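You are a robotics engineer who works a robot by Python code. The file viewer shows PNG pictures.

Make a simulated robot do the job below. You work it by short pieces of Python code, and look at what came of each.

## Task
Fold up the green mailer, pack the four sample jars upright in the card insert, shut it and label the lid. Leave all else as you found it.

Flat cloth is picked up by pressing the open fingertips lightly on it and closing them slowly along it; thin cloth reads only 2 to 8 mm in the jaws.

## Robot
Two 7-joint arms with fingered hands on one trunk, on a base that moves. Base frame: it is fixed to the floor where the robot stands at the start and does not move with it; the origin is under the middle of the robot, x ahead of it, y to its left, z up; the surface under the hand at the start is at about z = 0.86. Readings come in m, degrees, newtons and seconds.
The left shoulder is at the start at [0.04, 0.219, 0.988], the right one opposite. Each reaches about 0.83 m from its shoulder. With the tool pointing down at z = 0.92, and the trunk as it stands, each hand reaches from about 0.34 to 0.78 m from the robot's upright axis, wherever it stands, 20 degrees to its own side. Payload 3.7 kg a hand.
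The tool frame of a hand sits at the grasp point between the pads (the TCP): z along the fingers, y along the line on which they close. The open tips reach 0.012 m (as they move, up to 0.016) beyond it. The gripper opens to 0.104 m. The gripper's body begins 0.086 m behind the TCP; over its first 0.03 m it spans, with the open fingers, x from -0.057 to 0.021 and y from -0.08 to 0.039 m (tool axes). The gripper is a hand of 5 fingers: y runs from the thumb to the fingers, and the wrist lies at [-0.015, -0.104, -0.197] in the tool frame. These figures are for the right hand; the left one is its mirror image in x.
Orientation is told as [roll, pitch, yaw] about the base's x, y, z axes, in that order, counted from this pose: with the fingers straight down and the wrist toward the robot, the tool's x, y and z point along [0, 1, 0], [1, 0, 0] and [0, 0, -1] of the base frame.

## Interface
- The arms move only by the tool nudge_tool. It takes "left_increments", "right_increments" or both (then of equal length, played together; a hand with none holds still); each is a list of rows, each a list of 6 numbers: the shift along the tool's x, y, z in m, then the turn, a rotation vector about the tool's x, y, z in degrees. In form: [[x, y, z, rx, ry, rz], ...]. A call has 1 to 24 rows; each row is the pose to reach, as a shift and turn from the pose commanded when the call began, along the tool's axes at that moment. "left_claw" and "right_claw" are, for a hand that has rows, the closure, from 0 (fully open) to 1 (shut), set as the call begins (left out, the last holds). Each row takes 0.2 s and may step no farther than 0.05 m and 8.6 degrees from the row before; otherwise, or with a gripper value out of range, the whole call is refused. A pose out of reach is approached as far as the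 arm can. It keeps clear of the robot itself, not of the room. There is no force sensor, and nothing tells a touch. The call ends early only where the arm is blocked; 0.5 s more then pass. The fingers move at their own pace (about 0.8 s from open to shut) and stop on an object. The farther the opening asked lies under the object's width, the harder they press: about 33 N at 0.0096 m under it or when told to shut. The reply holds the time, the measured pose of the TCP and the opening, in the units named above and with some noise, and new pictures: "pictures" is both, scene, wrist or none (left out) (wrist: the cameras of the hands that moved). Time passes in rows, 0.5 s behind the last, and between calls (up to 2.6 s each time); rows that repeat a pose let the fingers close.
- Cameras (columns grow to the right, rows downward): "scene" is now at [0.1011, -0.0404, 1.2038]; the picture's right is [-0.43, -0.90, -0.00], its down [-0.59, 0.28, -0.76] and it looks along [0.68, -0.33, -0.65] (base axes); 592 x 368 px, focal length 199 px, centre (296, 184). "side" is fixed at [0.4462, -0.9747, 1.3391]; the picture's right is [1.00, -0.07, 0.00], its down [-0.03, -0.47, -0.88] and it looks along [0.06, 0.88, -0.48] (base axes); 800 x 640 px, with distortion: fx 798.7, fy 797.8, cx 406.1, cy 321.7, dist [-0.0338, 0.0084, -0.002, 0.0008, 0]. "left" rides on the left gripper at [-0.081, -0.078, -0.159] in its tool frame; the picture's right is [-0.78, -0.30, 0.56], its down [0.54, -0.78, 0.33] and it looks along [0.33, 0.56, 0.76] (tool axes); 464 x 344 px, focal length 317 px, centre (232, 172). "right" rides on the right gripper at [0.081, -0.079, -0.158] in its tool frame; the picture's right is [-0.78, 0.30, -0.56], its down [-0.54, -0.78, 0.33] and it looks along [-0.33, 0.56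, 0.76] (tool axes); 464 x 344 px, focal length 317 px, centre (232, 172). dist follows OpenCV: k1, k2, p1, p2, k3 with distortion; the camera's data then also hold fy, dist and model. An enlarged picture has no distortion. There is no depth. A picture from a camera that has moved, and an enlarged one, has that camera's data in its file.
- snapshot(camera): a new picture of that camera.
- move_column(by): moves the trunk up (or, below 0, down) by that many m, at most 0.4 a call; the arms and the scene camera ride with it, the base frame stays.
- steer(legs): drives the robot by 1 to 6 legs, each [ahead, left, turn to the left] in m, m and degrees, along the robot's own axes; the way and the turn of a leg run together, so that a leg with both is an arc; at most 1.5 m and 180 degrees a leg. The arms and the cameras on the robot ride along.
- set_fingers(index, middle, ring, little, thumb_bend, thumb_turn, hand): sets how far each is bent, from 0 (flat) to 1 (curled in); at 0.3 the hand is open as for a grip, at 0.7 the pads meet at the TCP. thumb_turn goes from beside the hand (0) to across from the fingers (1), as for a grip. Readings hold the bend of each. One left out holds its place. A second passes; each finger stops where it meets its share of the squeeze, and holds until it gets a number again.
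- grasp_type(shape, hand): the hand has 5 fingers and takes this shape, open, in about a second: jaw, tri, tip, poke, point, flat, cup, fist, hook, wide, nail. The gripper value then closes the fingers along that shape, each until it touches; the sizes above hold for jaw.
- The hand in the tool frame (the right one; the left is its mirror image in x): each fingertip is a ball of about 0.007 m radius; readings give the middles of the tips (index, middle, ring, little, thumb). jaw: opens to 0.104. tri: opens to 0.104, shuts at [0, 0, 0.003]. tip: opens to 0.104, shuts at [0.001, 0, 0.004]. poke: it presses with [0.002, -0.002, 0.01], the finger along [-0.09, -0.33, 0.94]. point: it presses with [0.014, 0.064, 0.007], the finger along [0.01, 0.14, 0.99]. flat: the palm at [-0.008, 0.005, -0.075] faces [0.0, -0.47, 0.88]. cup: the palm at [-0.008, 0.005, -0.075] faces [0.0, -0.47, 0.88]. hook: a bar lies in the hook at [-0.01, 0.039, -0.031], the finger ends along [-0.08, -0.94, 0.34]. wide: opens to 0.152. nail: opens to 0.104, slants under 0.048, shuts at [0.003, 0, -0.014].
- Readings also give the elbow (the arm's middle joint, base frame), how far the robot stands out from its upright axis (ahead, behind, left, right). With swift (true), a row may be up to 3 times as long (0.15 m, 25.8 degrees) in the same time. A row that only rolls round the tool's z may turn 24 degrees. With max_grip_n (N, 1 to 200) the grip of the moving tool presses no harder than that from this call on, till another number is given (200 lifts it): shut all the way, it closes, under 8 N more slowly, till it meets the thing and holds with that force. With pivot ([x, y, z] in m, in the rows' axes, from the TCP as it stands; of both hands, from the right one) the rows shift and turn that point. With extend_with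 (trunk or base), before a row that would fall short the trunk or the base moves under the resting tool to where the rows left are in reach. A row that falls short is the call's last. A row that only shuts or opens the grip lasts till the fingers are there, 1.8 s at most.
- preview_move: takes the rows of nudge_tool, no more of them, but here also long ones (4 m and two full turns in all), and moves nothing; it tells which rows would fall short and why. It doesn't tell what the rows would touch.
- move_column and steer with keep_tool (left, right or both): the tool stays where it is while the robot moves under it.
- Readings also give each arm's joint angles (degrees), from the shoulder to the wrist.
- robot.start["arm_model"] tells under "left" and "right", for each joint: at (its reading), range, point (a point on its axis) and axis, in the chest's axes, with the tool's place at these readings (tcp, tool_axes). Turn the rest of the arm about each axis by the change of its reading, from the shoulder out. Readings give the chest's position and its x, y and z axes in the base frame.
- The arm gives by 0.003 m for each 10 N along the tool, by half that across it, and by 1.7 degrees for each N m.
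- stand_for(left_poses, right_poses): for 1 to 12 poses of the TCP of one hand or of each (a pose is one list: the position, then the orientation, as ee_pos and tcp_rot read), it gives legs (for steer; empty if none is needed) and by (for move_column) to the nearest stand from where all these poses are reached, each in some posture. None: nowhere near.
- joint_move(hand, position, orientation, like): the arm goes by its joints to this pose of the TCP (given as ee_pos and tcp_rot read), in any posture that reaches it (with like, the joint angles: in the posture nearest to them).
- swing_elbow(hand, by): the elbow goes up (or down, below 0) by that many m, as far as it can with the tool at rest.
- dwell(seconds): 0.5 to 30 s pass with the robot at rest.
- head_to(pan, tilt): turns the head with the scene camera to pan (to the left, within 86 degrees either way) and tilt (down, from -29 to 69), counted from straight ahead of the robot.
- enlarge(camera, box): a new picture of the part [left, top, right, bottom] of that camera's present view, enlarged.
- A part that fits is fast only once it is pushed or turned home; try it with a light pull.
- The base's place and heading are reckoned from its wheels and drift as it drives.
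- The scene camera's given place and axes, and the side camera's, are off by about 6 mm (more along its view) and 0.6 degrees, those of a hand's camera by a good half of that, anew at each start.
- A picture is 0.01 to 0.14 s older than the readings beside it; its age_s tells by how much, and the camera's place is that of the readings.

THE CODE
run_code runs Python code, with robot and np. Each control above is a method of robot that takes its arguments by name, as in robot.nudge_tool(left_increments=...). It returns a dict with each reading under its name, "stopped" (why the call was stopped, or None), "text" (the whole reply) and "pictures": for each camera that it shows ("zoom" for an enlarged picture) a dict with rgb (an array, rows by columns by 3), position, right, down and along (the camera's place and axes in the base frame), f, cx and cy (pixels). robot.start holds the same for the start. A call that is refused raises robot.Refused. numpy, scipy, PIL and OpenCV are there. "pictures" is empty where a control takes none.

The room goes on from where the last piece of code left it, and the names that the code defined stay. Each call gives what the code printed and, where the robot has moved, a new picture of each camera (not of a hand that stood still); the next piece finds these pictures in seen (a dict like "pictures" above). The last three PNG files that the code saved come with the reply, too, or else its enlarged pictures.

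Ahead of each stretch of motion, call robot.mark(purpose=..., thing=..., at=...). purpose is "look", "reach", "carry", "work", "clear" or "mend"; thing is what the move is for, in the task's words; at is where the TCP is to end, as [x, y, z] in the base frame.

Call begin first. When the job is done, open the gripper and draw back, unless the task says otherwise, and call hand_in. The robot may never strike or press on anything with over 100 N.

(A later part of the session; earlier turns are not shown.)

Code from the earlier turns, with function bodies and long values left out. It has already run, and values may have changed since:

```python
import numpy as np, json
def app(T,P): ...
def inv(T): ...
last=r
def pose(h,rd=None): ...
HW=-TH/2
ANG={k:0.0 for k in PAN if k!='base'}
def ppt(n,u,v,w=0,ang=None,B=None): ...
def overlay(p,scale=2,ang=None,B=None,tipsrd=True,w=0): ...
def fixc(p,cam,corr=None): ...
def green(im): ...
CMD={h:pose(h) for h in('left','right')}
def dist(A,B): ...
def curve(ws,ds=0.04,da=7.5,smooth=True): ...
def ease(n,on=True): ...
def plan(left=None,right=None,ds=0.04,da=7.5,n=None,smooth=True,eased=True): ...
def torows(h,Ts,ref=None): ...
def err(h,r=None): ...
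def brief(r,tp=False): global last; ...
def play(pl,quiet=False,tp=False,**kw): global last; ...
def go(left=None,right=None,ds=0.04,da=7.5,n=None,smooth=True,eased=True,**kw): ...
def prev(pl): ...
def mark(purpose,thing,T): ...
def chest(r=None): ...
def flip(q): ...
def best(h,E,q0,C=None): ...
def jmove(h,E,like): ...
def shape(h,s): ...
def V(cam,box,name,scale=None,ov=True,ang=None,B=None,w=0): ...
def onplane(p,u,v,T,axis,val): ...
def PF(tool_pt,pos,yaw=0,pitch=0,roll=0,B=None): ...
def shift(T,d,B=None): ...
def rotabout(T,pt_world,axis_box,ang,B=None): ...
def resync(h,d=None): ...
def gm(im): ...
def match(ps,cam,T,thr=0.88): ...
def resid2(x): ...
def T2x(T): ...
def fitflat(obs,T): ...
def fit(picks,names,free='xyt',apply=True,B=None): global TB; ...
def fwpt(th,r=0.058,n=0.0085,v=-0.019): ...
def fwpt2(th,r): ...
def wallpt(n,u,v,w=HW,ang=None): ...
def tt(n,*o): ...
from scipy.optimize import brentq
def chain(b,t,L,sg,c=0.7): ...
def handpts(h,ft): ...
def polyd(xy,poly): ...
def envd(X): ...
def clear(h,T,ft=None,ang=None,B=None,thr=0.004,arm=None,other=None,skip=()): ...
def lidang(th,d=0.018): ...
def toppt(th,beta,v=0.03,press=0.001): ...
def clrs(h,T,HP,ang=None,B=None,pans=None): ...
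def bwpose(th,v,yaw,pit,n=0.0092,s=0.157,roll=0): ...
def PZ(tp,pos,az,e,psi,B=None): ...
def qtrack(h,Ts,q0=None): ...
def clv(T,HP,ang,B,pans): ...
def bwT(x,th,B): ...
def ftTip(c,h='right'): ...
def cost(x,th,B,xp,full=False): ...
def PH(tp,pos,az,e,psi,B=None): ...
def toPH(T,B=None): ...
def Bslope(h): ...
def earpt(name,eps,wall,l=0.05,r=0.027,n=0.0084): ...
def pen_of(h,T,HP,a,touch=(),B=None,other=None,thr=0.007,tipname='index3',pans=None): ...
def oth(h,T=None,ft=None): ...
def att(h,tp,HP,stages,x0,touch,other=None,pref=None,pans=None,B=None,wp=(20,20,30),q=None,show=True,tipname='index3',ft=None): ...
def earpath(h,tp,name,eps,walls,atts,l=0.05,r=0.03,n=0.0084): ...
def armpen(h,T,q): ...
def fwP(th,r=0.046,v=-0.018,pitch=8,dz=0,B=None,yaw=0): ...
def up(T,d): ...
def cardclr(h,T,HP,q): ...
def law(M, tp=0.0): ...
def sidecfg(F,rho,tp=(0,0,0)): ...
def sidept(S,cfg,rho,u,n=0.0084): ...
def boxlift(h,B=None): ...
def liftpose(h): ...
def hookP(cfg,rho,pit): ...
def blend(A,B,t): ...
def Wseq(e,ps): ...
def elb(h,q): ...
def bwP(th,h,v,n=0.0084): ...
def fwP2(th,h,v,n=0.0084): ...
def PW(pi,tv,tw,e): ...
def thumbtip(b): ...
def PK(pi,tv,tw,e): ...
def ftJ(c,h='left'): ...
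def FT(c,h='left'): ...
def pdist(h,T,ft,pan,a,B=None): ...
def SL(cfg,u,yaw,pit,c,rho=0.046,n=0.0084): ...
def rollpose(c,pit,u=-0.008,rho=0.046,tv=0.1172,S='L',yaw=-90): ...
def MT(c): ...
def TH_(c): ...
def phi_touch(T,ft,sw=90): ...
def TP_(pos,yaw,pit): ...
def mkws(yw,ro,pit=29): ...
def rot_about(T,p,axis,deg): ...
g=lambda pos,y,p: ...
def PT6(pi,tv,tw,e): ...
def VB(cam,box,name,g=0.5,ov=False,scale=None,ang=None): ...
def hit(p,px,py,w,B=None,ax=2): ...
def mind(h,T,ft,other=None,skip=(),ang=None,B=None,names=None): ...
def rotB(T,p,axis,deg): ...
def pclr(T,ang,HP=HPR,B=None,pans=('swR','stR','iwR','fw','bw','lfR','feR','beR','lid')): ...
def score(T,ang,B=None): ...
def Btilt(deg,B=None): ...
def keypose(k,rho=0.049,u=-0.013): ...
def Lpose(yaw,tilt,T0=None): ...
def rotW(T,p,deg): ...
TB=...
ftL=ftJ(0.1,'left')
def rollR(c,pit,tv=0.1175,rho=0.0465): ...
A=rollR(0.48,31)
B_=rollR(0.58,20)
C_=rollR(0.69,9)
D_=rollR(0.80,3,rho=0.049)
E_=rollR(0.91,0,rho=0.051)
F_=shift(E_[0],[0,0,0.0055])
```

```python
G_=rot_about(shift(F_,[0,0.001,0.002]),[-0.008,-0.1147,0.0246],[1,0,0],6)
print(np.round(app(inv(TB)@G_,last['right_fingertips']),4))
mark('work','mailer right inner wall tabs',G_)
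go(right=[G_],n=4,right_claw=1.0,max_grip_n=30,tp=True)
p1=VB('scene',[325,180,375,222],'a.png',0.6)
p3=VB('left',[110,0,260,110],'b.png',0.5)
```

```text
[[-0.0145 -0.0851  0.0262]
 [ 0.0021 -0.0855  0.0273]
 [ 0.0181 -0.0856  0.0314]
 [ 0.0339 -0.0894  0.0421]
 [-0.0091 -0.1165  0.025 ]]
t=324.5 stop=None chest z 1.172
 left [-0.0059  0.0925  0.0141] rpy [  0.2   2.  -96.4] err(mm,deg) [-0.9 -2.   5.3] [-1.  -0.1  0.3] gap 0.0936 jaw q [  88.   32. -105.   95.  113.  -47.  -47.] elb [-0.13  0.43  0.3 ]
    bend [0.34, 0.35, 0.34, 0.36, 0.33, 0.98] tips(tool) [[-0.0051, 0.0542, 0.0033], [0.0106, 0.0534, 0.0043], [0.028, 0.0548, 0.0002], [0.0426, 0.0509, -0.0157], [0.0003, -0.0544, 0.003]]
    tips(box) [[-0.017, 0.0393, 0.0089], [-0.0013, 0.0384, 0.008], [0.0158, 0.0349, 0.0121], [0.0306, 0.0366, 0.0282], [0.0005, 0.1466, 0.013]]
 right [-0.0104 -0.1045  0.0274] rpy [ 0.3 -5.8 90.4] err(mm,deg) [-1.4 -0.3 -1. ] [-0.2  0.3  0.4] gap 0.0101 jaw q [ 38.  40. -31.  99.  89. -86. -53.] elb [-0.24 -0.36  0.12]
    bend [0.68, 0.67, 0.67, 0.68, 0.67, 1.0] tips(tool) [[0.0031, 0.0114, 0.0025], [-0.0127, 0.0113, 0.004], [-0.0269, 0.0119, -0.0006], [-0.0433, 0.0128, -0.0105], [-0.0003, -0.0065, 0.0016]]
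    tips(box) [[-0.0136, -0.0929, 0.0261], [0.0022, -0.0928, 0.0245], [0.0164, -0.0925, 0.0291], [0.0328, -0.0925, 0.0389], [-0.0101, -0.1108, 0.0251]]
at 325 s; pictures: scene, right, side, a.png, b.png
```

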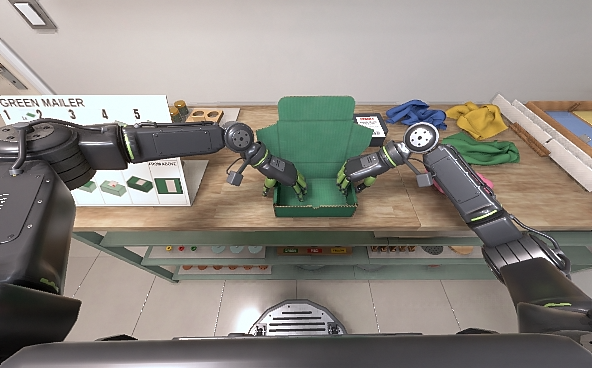

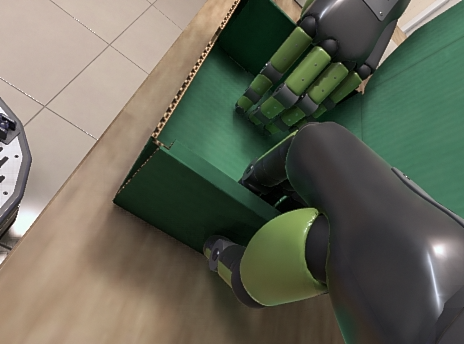

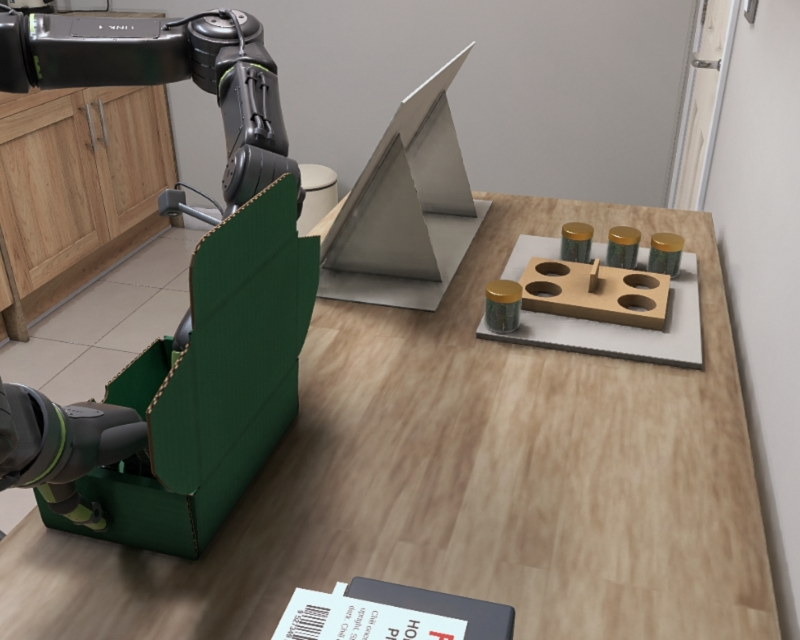

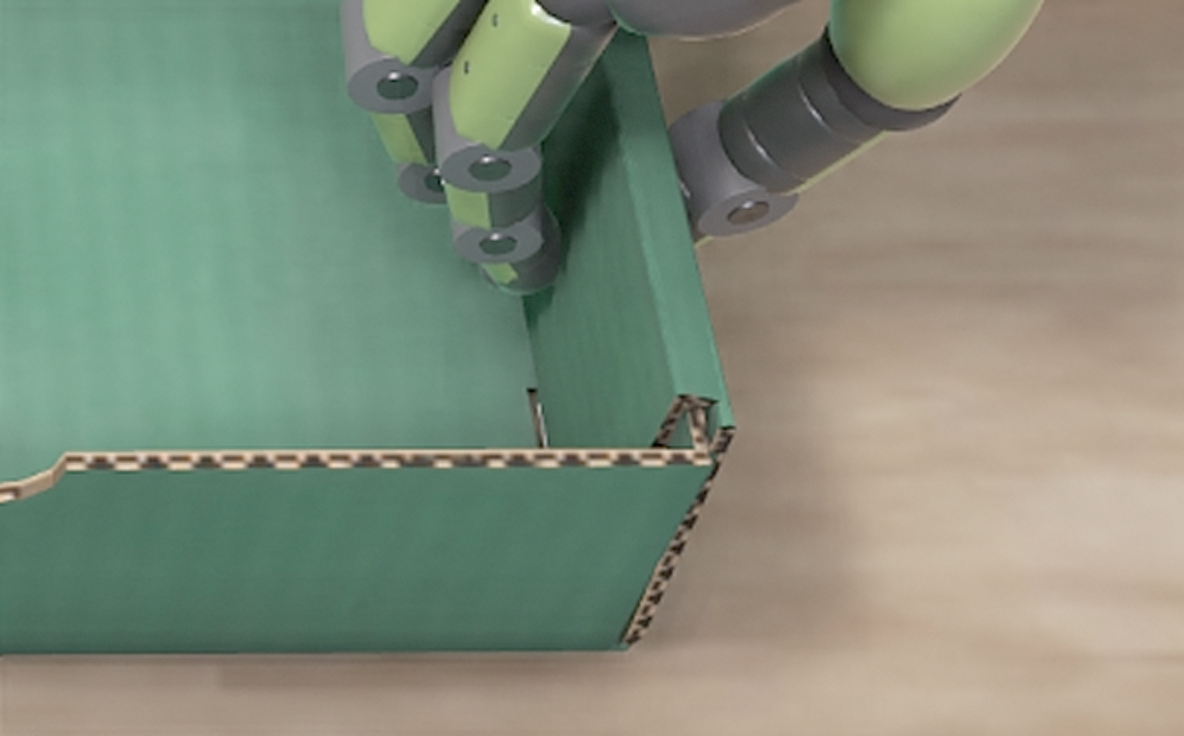

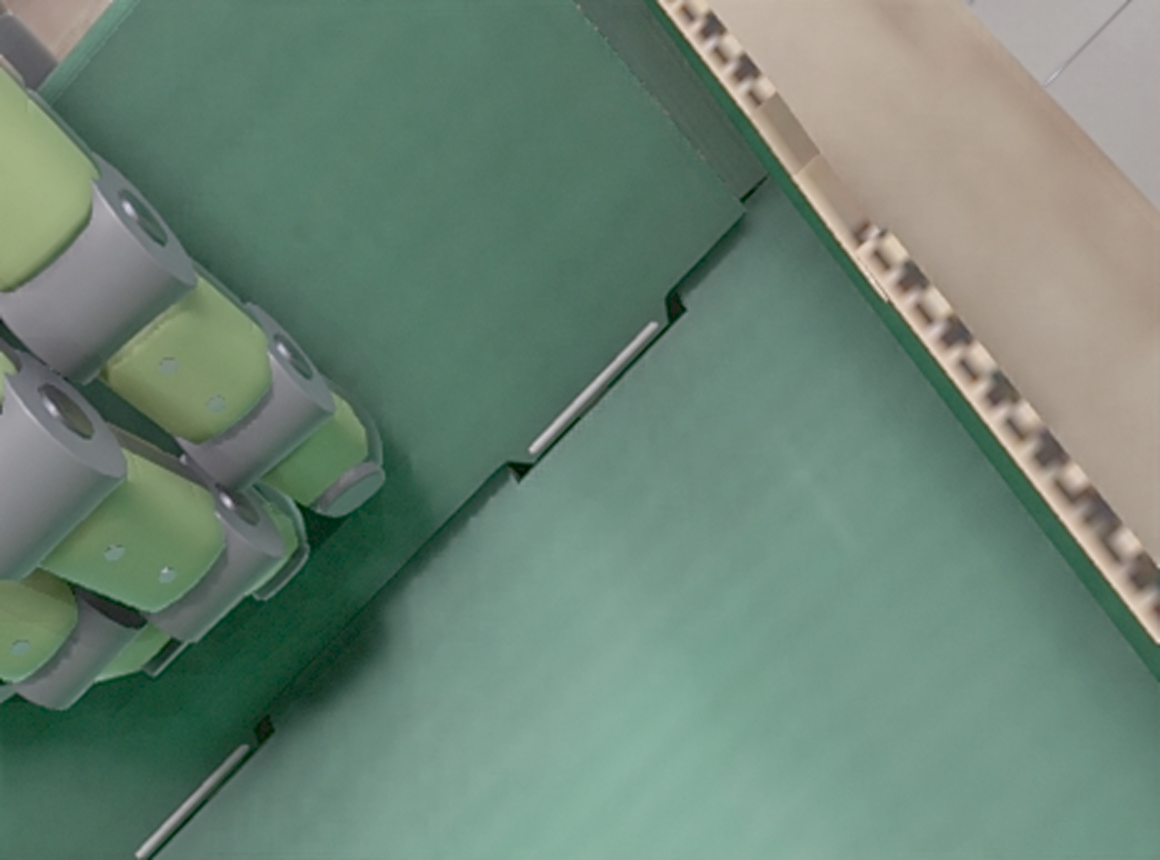

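```python
H_=rot_about(shift(G_,[0,0.0,-0.008]),[-0.010,-0.102,0.018],[1,0,0],-9)
print(np.round(app(inv(TB)@H_,last['right_fingertips']),4))
mark('work','mailer right inner wall tabs',H_)
go(right=[H_],n=5,right_claw=1.0,max_grip_n=8,tp=True)
p1=VB('scene',[325,180,375,222],'a.png',0.6)
p3=VB('left',[110,0,260,110],'b.png',0.5)
```

```text
[[-0.0121 -0.0925  0.0176]
 [ 0.0037 -0.0927  0.0161]
 [ 0.0179 -0.0918  0.0207]
 [ 0.0343 -0.0904  0.0305]
 [-0.0087 -0.1103  0.0195]]
t=326.0 stop=None chest z 1.172
 left [-0.0061  0.0946  0.0123] rpy [  0.2   2.  -96.3] err(mm,deg) [-1.2  0.2  3.5] [-1.  -0.1  0.4] gap 0.0942 jaw q [  88.   32. -105.   95.  113.  -47.  -47.] elb [-0.13  0.43  0.3 ]
    bend [0.34, 0.34, 0.34, 0.36, 0.33, 0.98] tips(tool) [[-0.0051, 0.0542, 0.0033], [0.0112, 0.0537, 0.0042], [0.028, 0.0548, 0.0002], [0.0426, 0.0509, -0.0157], [0.0003, -0.0544, 0.003]]
    tips(box) [[-0.0171, 0.0415, 0.0071], [-0.0008, 0.0402, 0.0063], [0.0157, 0.0371, 0.0103], [0.0305, 0.0389, 0.0264], [0.0002, 0.1487, 0.0112]]
 right [-0.0076 -0.102   0.0245] rpy [-0.3  2.6 90.1] err(mm,deg) [1.4 1.8 3.8] [ 0.4 -0.3  0.1] gap 0.0102 jaw q [ 42.  39. -36. 101.  83. -89. -48.] elb [-0.22 -0.35  0.13]
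    bend [0.67, 0.68, 0.67, 0.69, 0.67, 1.0] tips(tool) [[0.0084, 0.0116, 0.0033], [-0.01, 0.0121, 0.0024], [-0.0265, 0.0129, -0.0013], [-0.0419, 0.0108, -0.0117], [0.0005, -0.0089, 0.002]]
    tips(box) [[-0.016, -0.0905, 0.0206], [0.0024, -0.09, 0.0216], [0.0189, -0.089, 0.0253], [0.0342, -0.0906, 0.0359], [-0.0081, -0.1109, 0.0229]]
at 326 s; pictures: scene, right, side, a.png, b.png
```

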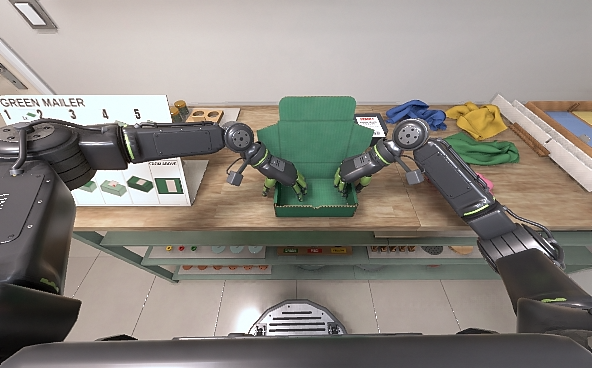

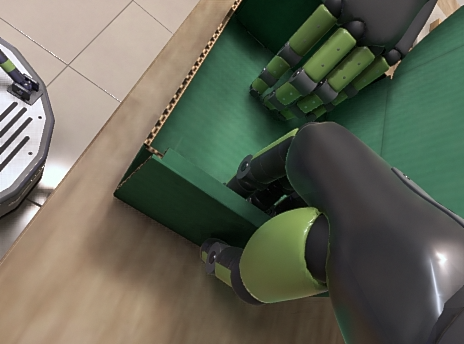

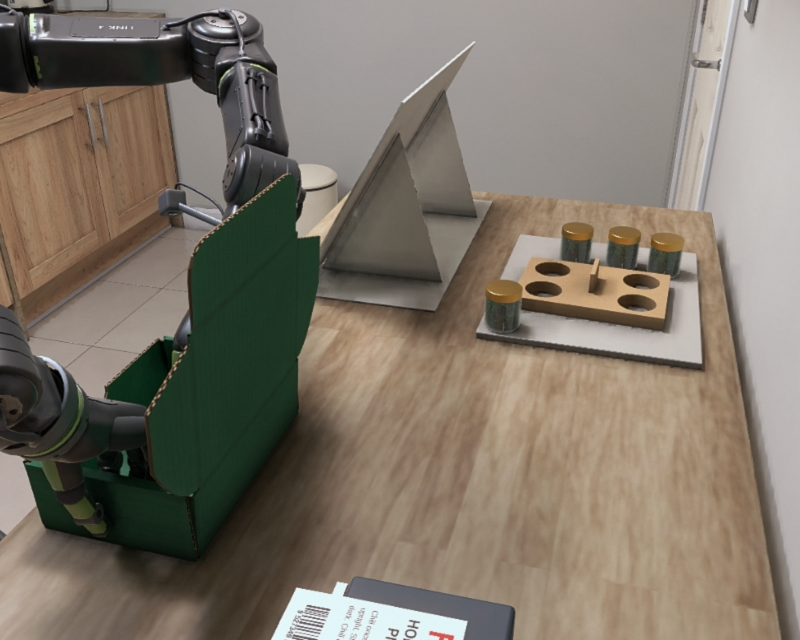

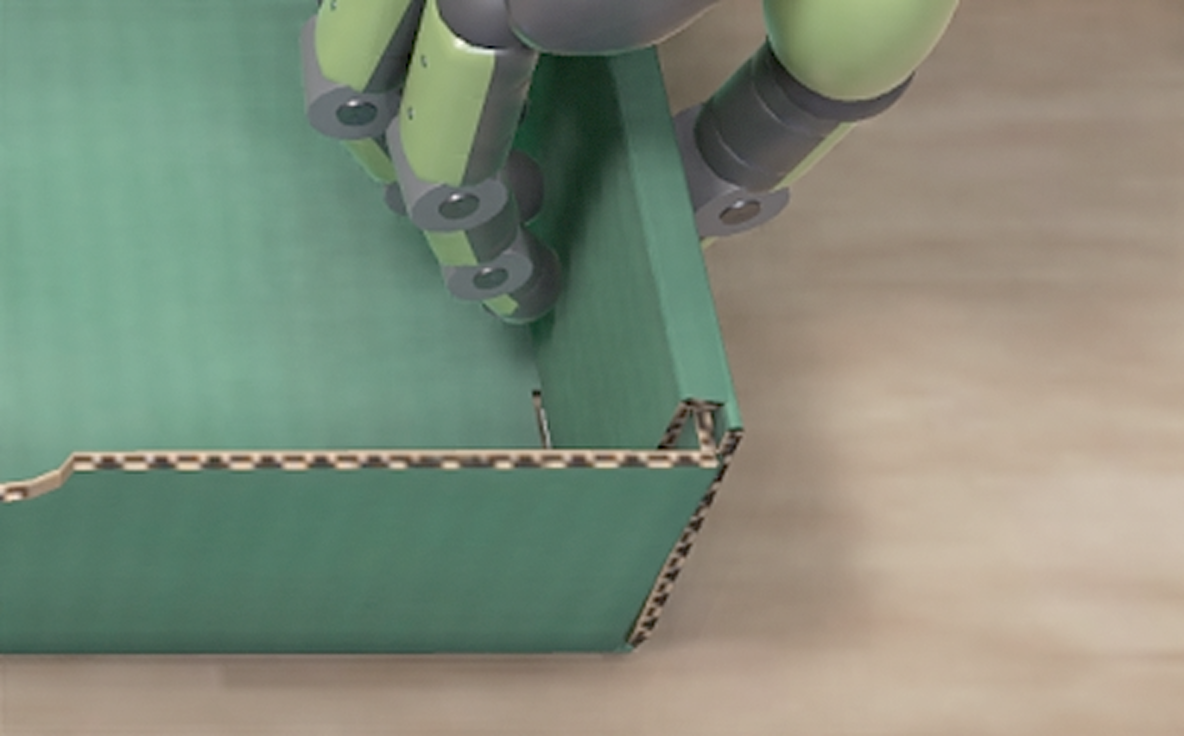

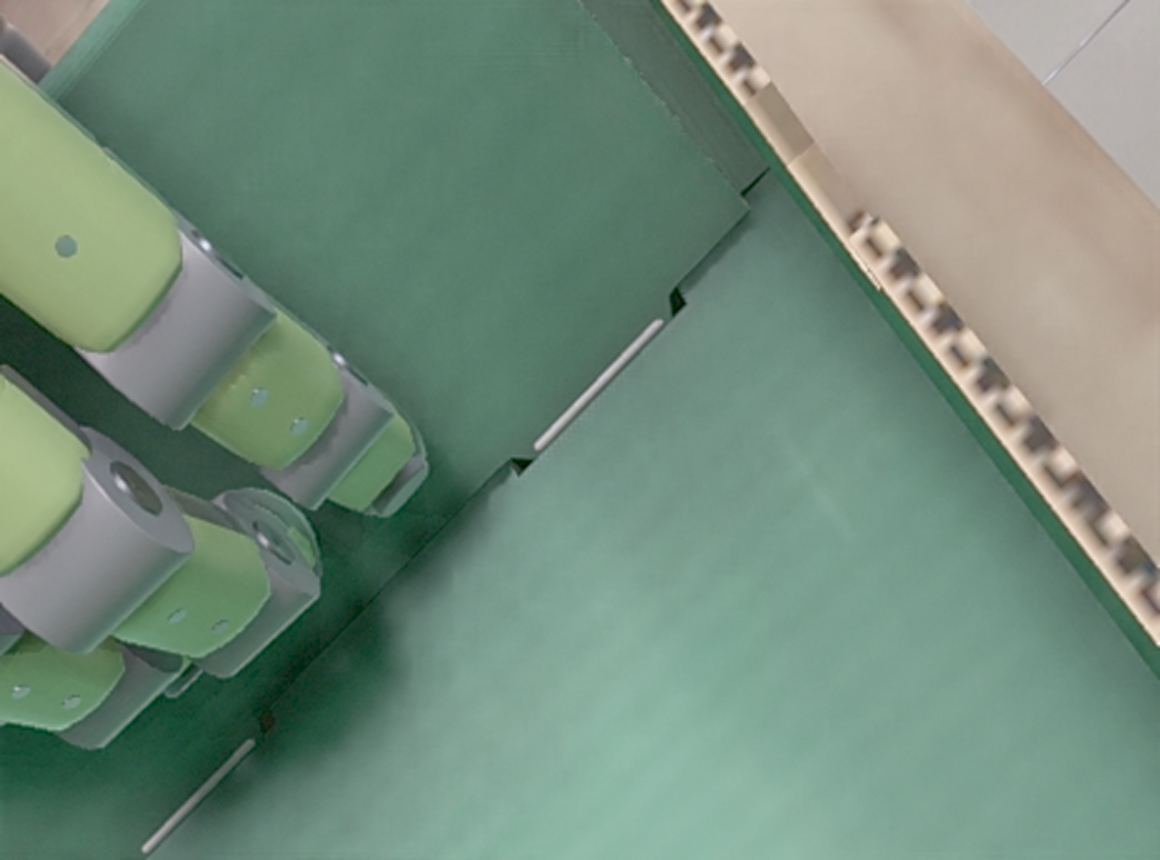

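```python
p2=V('side',[0,340,280,620],'b.png',ov=False)
p5=V('scene',[265,150,380,230],'a.png',ov=False)
```

```text
at 326 s; pictures: b.png, a.png
```

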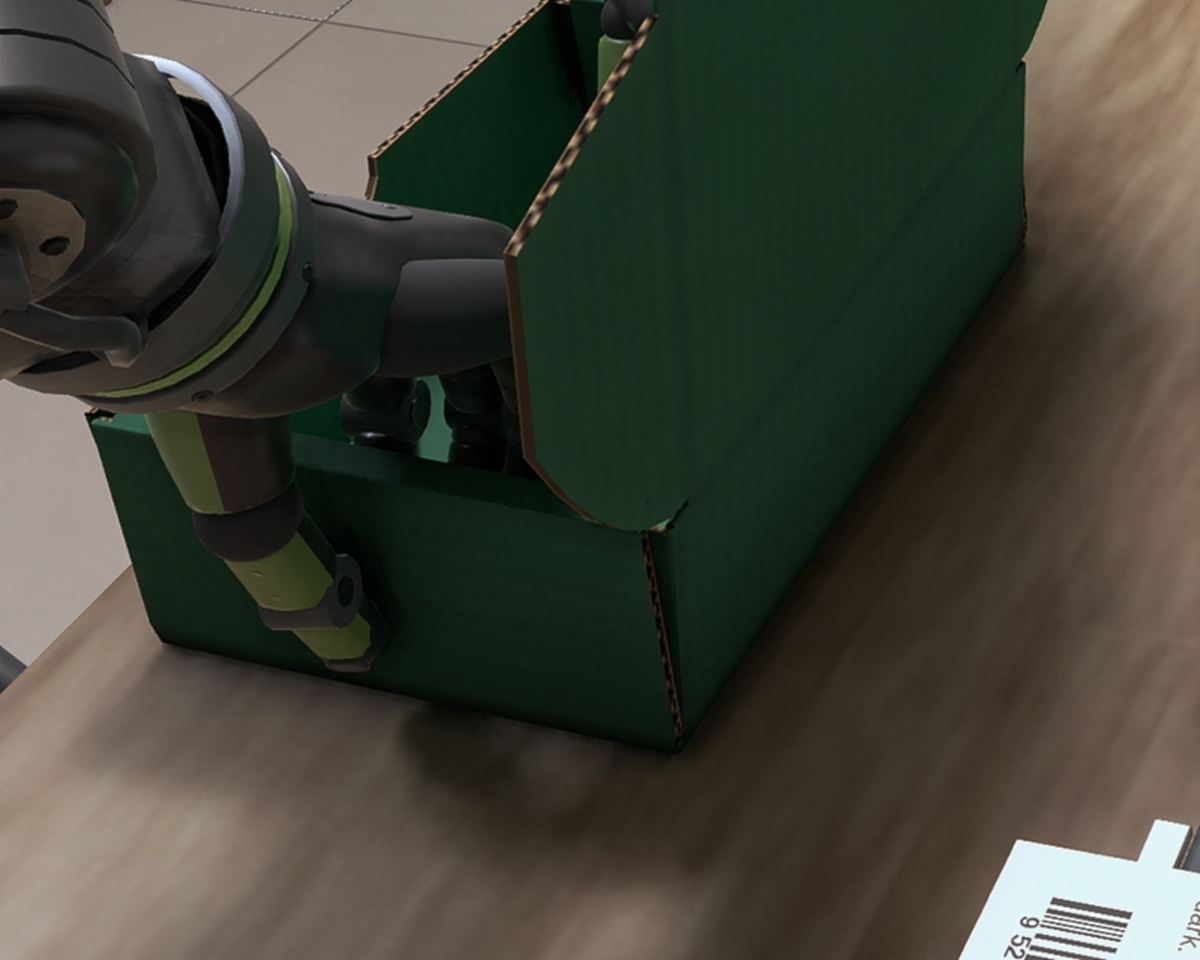

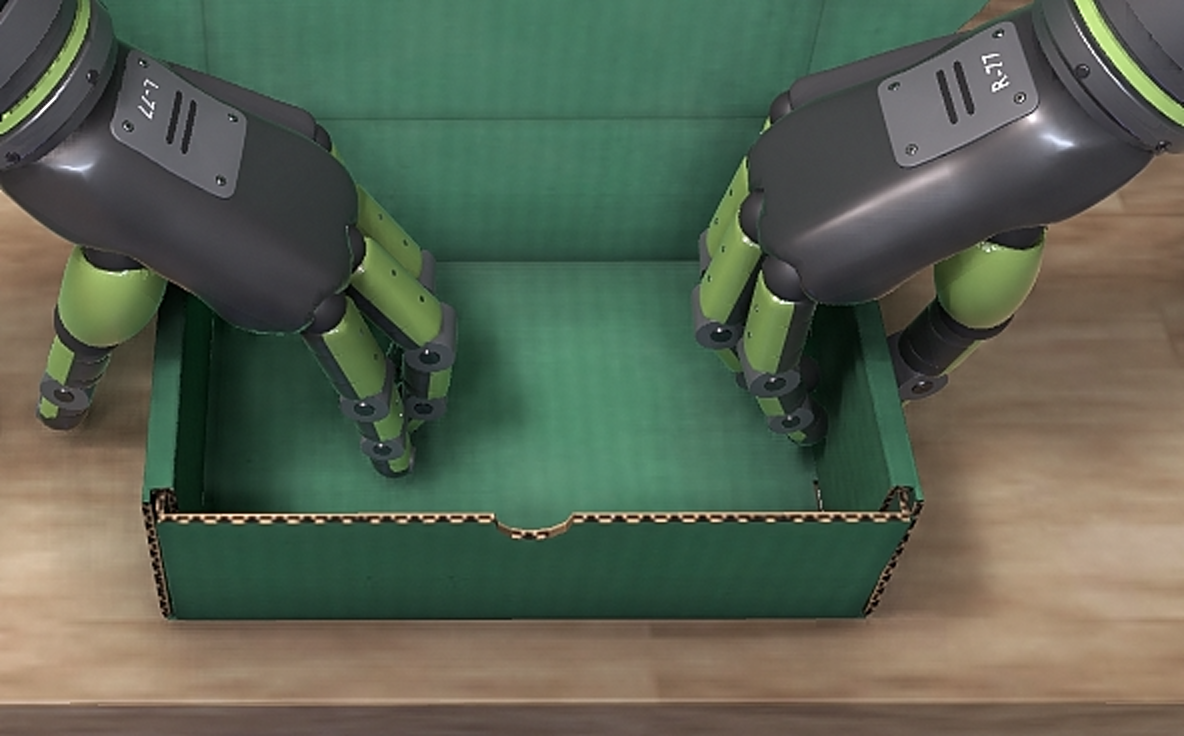

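```python
ANG.update(swR=90,stR=72,iwR=108,feR=90,beR=90)
picks=[(p5,160,517,'fw',-0.1397,0.1051,HW),(p5,911,517,'fw',-0.1397,-0.1051,HW),(p5,495,517,'fw',-0.1397,0.011,HW),(p5,573,517,'fw',-0.1397,-0.011,HW),(p5,169,615,'swL',-0.0732,0.1081,HW),(p5,870,614,'swR',-0.0732,-0.1081,HW),(p5,147,503,'swL',-0.0732,0.1768,HW),(p5,919,502,'swR',-0.0732,-0.1768,HW),
(p1,686,402,'stR',-0.0697,-0.1833,HW),(p1,723,405,'stR',-0.0697,-0.1768,HW),(p1,737,431,'swR',-0.0732,-0.1768,HW),(p1,637,645,'swR',-0.0732,-0.1081,HW),
(p2,511,256,'lfR',0.2523,-0.1561,HW),(p2,529,457,'lfR',0.2022,-0.1561,HW),(p2,645,533,'swR',0.0732,-0.1768,HW),(p2,680,745,'swR',0.0732,-0.1081,HW),(p2,372,158,'fw',-0.1397,0.011,HW)]
T_,a_=fit(picks,['fw','bw','swR','stR'],apply=True);ANG['iwR']=180-ANG['stR']
brief(last)
TR=pose('right',last);ftPLm=np.array([[-0.0131,0.0592,0.0022],[0.0099,-0.0068,-0.0569],[0.0248,-0.0091,-0.062],[0.0369,-0.0101,-0.0677],[-0.0178,0.0314,-0.0262]])
tgL=np.array([-0.050,-0.1015,0.0925])
for az,psi in ((-90,-25),(-90,-15),(-80,-25),(-90,-35)):
    T=PZ(ftPLm[0],tgL,az,86,psi)
    d=mind('left',T,ftPLm,('right',TR,last['right_fingertips']),skip=['index3']);d2=mind('left',shift(T,[0,0,-0.025]),ftPLm,('right',TR,last['right_fingertips']),skip=['index3','index2'])
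    q,er=qtrack('left',[blend(CMD['left'],T,t) for t in np.linspace(0.1,1,6)])[-1]
    print(az,psi,round(d['HAND']*1000),round(d2['HAND']*1000),{k:round(v*1000) for k,v in d2.items() if v<0.02},np.round(q),er)
```

```text
base {'x': np.float64(0.0016), 'y': np.float64(0.0016), 't': np.float64(-0.6116)} in TW [-0.0528 -0.0619 -0.9084] {'fw': 84.8, 'bw': 85.4, 'swR': 89.8, 'stR': 78.4} res mm [-0.   0.1 -0.4 -0.1  0.   0.1  0.1  0.   0.4  1.3 -1.6  1.5  0.9 -0.4 -0.  -0.4  0.2  0.1  0.8  0.4 -0.6 -0.5 -1.1  1.2 -0.3  0.3  0.2  0.5  0.4 -0.1  1.3  2.   0.1  0.1]
t=326.0 stop=None chest z 1.172
 left [-0.0087  0.0929  0.0123] rpy [  0.2   2.  -95.7] err(mm,deg) [-1.2  0.2  3.5] [-1.  -0.1  0.4] gap 0.0942 jaw q [  88.   32. -105.   95.  113.  -47.  -47.] elb [-0.13  0.43  0.3 ]
 right [-0.0081 -0.1037  0.0245] rpy [-0.3  2.6 90.7] err(mm,deg) [1.4 1.8 3.8] [ 0.4 -0.3  0.1] gap 0.0102 jaw q [ 42.  39. -36. 101.  83. -89. -48.] elb [-0.22 -0.36  0.13]
-90 -25 13 12 {'HAND': 12} [ 106.   16. -113.  112.   70.  -33.   46.] 4.749730190686303e-05
-90 -15 12 6 {'HAND': 6} [ 105.   17. -112.  107.   88.  -29.   18.] 0.00014484539576615132
-80 -25 15 16 {'HAND': 16} [ 103.   15. -109.  117.   58.  -44.   64.] 0.00012318874804767422
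-90 -35 14 15 {'HAND': 15} [ 104.   15. -109.  116.   59.  -43.   64.] 0.00011957498207444038
at 326 s; pictures: none, as the robot has not moved
```

```python
Lhov=PZ(ftPLm[0],tgL,-87,86,-28)
Lmid=shift(Lhov,[-0.002,0.062,0.016])
Lup=shift(CMD['left'],[-0.003,0,0.045]);Lup2=shift(blend(CMD['left'],Lmid,0.3),[0,0.01,0.065])
pl=plan(left=[Lup,Lup2,Lmid])
for T in pl['left']: print(np.round(app(inv(TB)@T,ftL[[0,4]]),3).tolist(),clear('left',T,ftL,thr=0.005,other=('right',TR,None)))
mark('reach','mailer right wall top',Lhov)
play(pl,quiet=True)
r=robot.grasp_type(shape='point',hand='left');last=r
go(left=[shift(Lhov,[0,0.015,0.008]),Lhov],n=4,tp=True)
p5=V('scene',[290,160,380,225],'a.png',ov=True)
p4=VB('right',[80,80,280,240],'c.png',0.6,ov=True)
```

```text
[[-0.02, 0.04, 0.021], [-0.002, 0.147, 0.027]] 
[[-0.022, 0.039, 0.057], [-0.008, 0.147, 0.064]] 
[[-0.026, 0.03, 0.094], [-0.025, 0.139, 0.098]] 
[[-0.031, 0.019, 0.101], [-0.043, 0.127, 0.102]] 
[[-0.036, 0.006, 0.104], [-0.061, 0.111, 0.102]] 
[[-0.041, -0.011, 0.106], [-0.079, 0.091, 0.102]] 
[[-0.046, -0.024, 0.107], [-0.093, 0.074, 0.101]] 
[[-0.049, -0.031, 0.107], [-0.099, 0.065, 0.101]] 
t=331.0 stop=None chest z 1.168
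 left [-0.0698 -0.0429  0.0906] rpy [ -1.8  -3.3 -59.1] err(mm,deg) [-0.6  1.1 -0. ] [ 0.2  0.1 -0.1] gap 0.0000 point q [ 105.   16. -110.  116.   63.  -40.   57.] elb [-0.11  0.34  0.38]
    bend [0.29, 1.0, 1.0, 1.0, 0.98, 0.87] tips(tool) [[-0.0149, 0.0634, -0.0005], [0.0107, -0.0072, -0.0571], [0.0248, -0.0102, -0.0624], [0.0369, -0.0104, -0.0668], [-0.0187, 0.0307, -0.0274]]
    tips(box) [[-0.0501, -0.1048, 0.0952], [-0.0645, -0.0275, 0.1468], [-0.0539, -0.0174, 0.1515], [-0.0437, -0.0107, 0.1555], [-0.0702, -0.077, 0.1203]]
 right [-0.0076 -0.1058  0.0248] rpy [-0.3  2.6 90.8] err(mm,deg) [ 1.8 -0.4  4.1] [ 0.4 -0.3  0.2] gap 0.0106 jaw q [ 42.  39. -36. 101.  83. -89. -48.] elb [-0.22 -0.36  0.13]
    bend [0.67, 0.67, 0.66, 0.7, 0.66, 1.0] tips(tool) [[0.0065, 0.0118, 0.004], [-0.0094, 0.012, 0.0028], [-0.0268, 0.0131, -0.0009], [-0.0424, 0.0102, -0.012], [0.0005, -0.0089, 0.002]]
    tips(box) [[-0.0143, -0.0943, 0.0202], [0.0016, -0.0938, 0.0215], [0.019, -0.0923, 0.0252], [0.0345, -0.0945, 0.0365], [-0.008, -0.1148, 0.0232]]
at 331 s; pictures: scene, left, side, a.png, c.png
```

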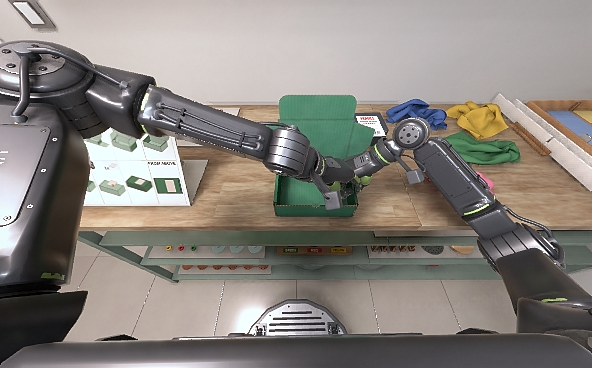

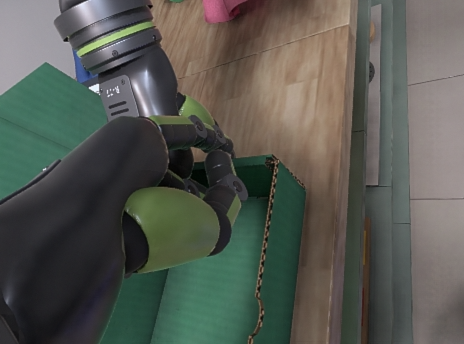

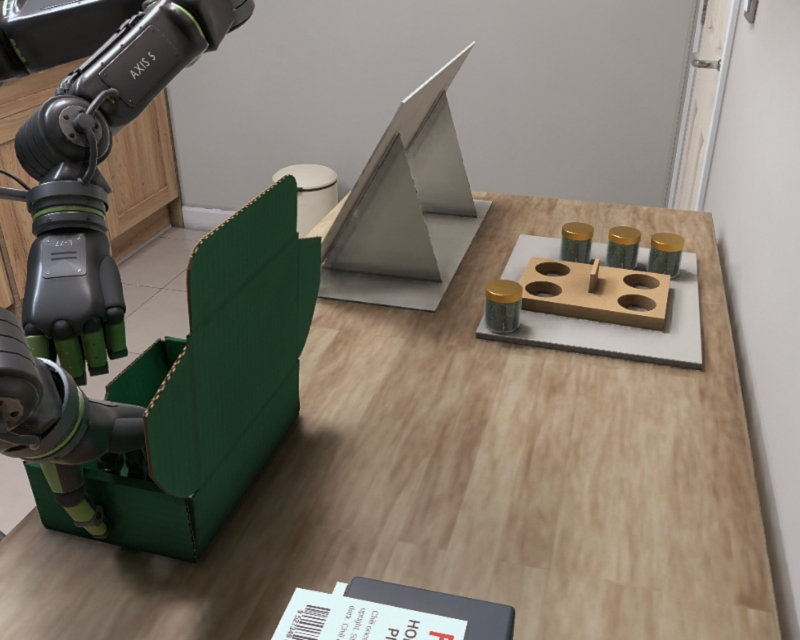

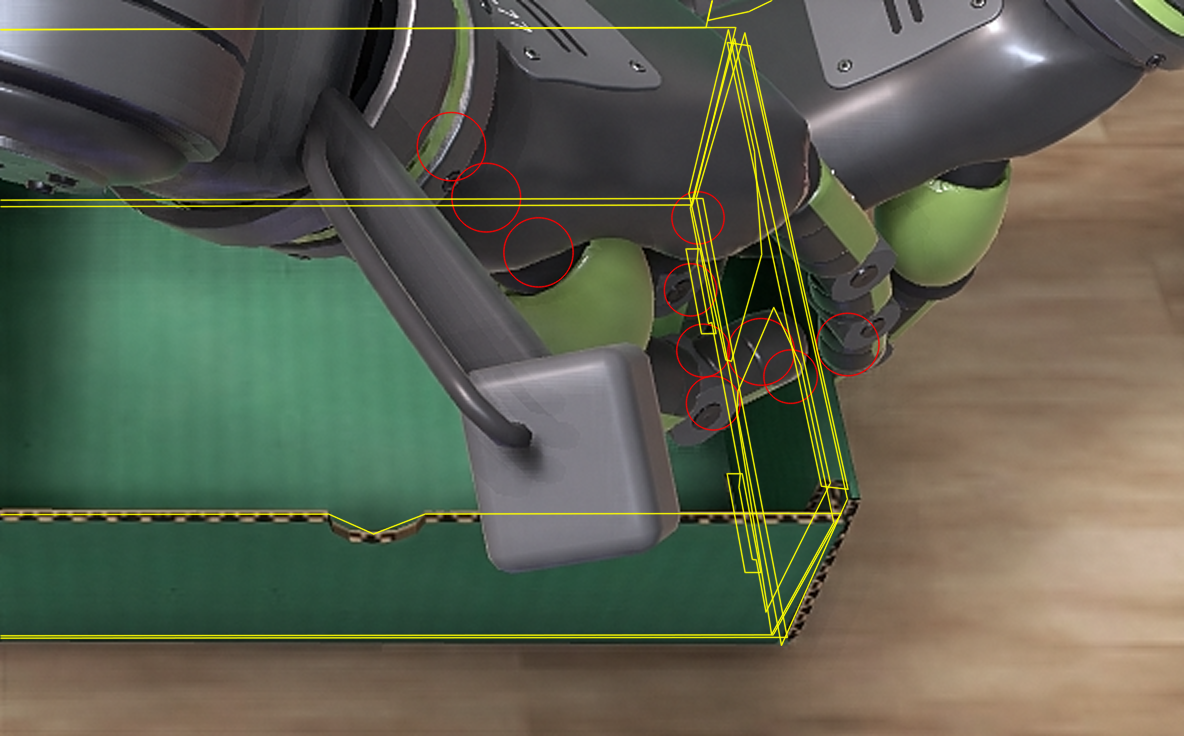

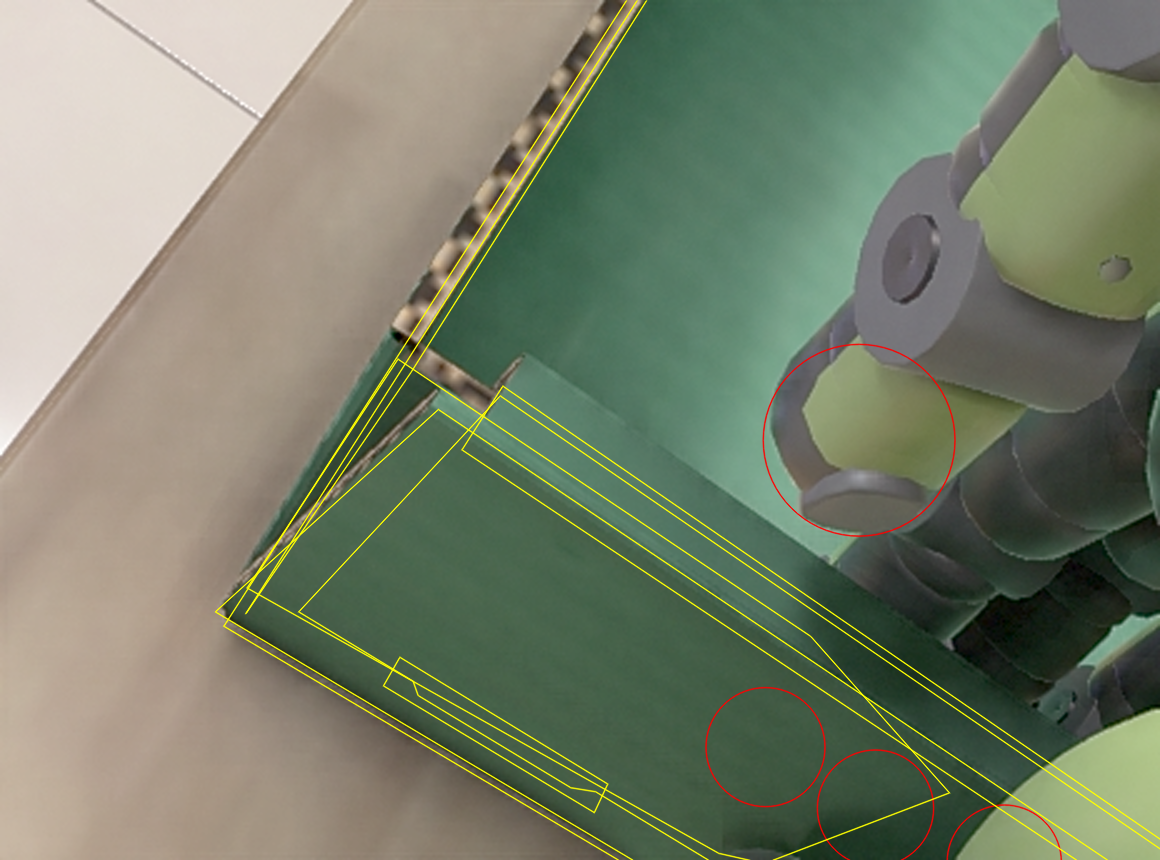

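```python
Lq=shift(CMD['left'],[0,0.009,-0.035])
mark('work','mailer right inner wall tabs',Lq)
go(right=[shift(CMD['right'],[0,0,0.0005])],n=1,right_claw=1.0,max_grip_n=5,quiet=True)
pl={'left':[shift(CMD['left'],[0,a,-d]) for a,d in ((0.002,0.008),(0.003,0.016),(0.004,0.021),(0.0055,0.026),(0.0075,0.031),(0.009,0.035))]}
play(pl,tp=True)
p1=VB('scene',[335,190,370,220],'a.png',0.6)
p3=VB('left',[215,110,315,220],'b.png',0.4)
p4=VB('right',[120,120,240,220],'c.png',0.6)
```

```text
t=333.3 stop=None chest z 1.170
 left [-0.0698 -0.0368  0.0619] rpy [ -2.2  -5.5 -59.3] err(mm,deg) [-0.5 -1.8  6.3] [-1.9 -0.7 -0.4] gap 0.0000 point q [  99.   18. -111.  116.   53.  -39.   59.] elb [-0.11  0.36  0.35]
    bend [0.24, 1.0, 1.0, 1.0, 0.98, 0.87] tips(tool) [[-0.0167, 0.0687, -0.0034], [0.0107, -0.0072, -0.0571], [0.0248, -0.0102, -0.0624], [0.0369, -0.0104, -0.0668], [-0.0187, 0.0307, -0.0274]]
    tips(box) [[-0.0493, -0.1037, 0.0725], [-0.0651, -0.0194, 0.1176], [-0.0546, -0.0092, 0.122], [-0.0443, -0.0024, 0.1259], [-0.0707, -0.0698, 0.0928]]
 right [-0.0079 -0.1058  0.0231] rpy [-0.2  2.8 90.6] err(mm,deg) [ 1.6 -0.3  1.9] [ 0.2 -0.2  0. ] gap 0.0088 jaw q [ 42.  39. -36. 101.  83. -89. -48.] elb [-0.22 -0.36  0.13]
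    bend [0.68, 0.68, 0.67, 0.7, 0.67, 1.0] tips(tool) [[0.0064, 0.011, 0.0029], [-0.0111, 0.0118, 0.0045], [-0.027, 0.0106, 0.0004], [-0.0424, 0.0113, -0.0124], [-0.0004, -0.0113, 0.0027]]
    tips(box) [[-0.0144, -0.095, 0.0196], [0.0031, -0.0941, 0.0181], [0.019, -0.095, 0.0223], [0.0344, -0.0935, 0.0351], [-0.0073, -0.1172, 0.021]]
at 333 s; pictures: scene, left, side, a.png, b.png, c.png
```

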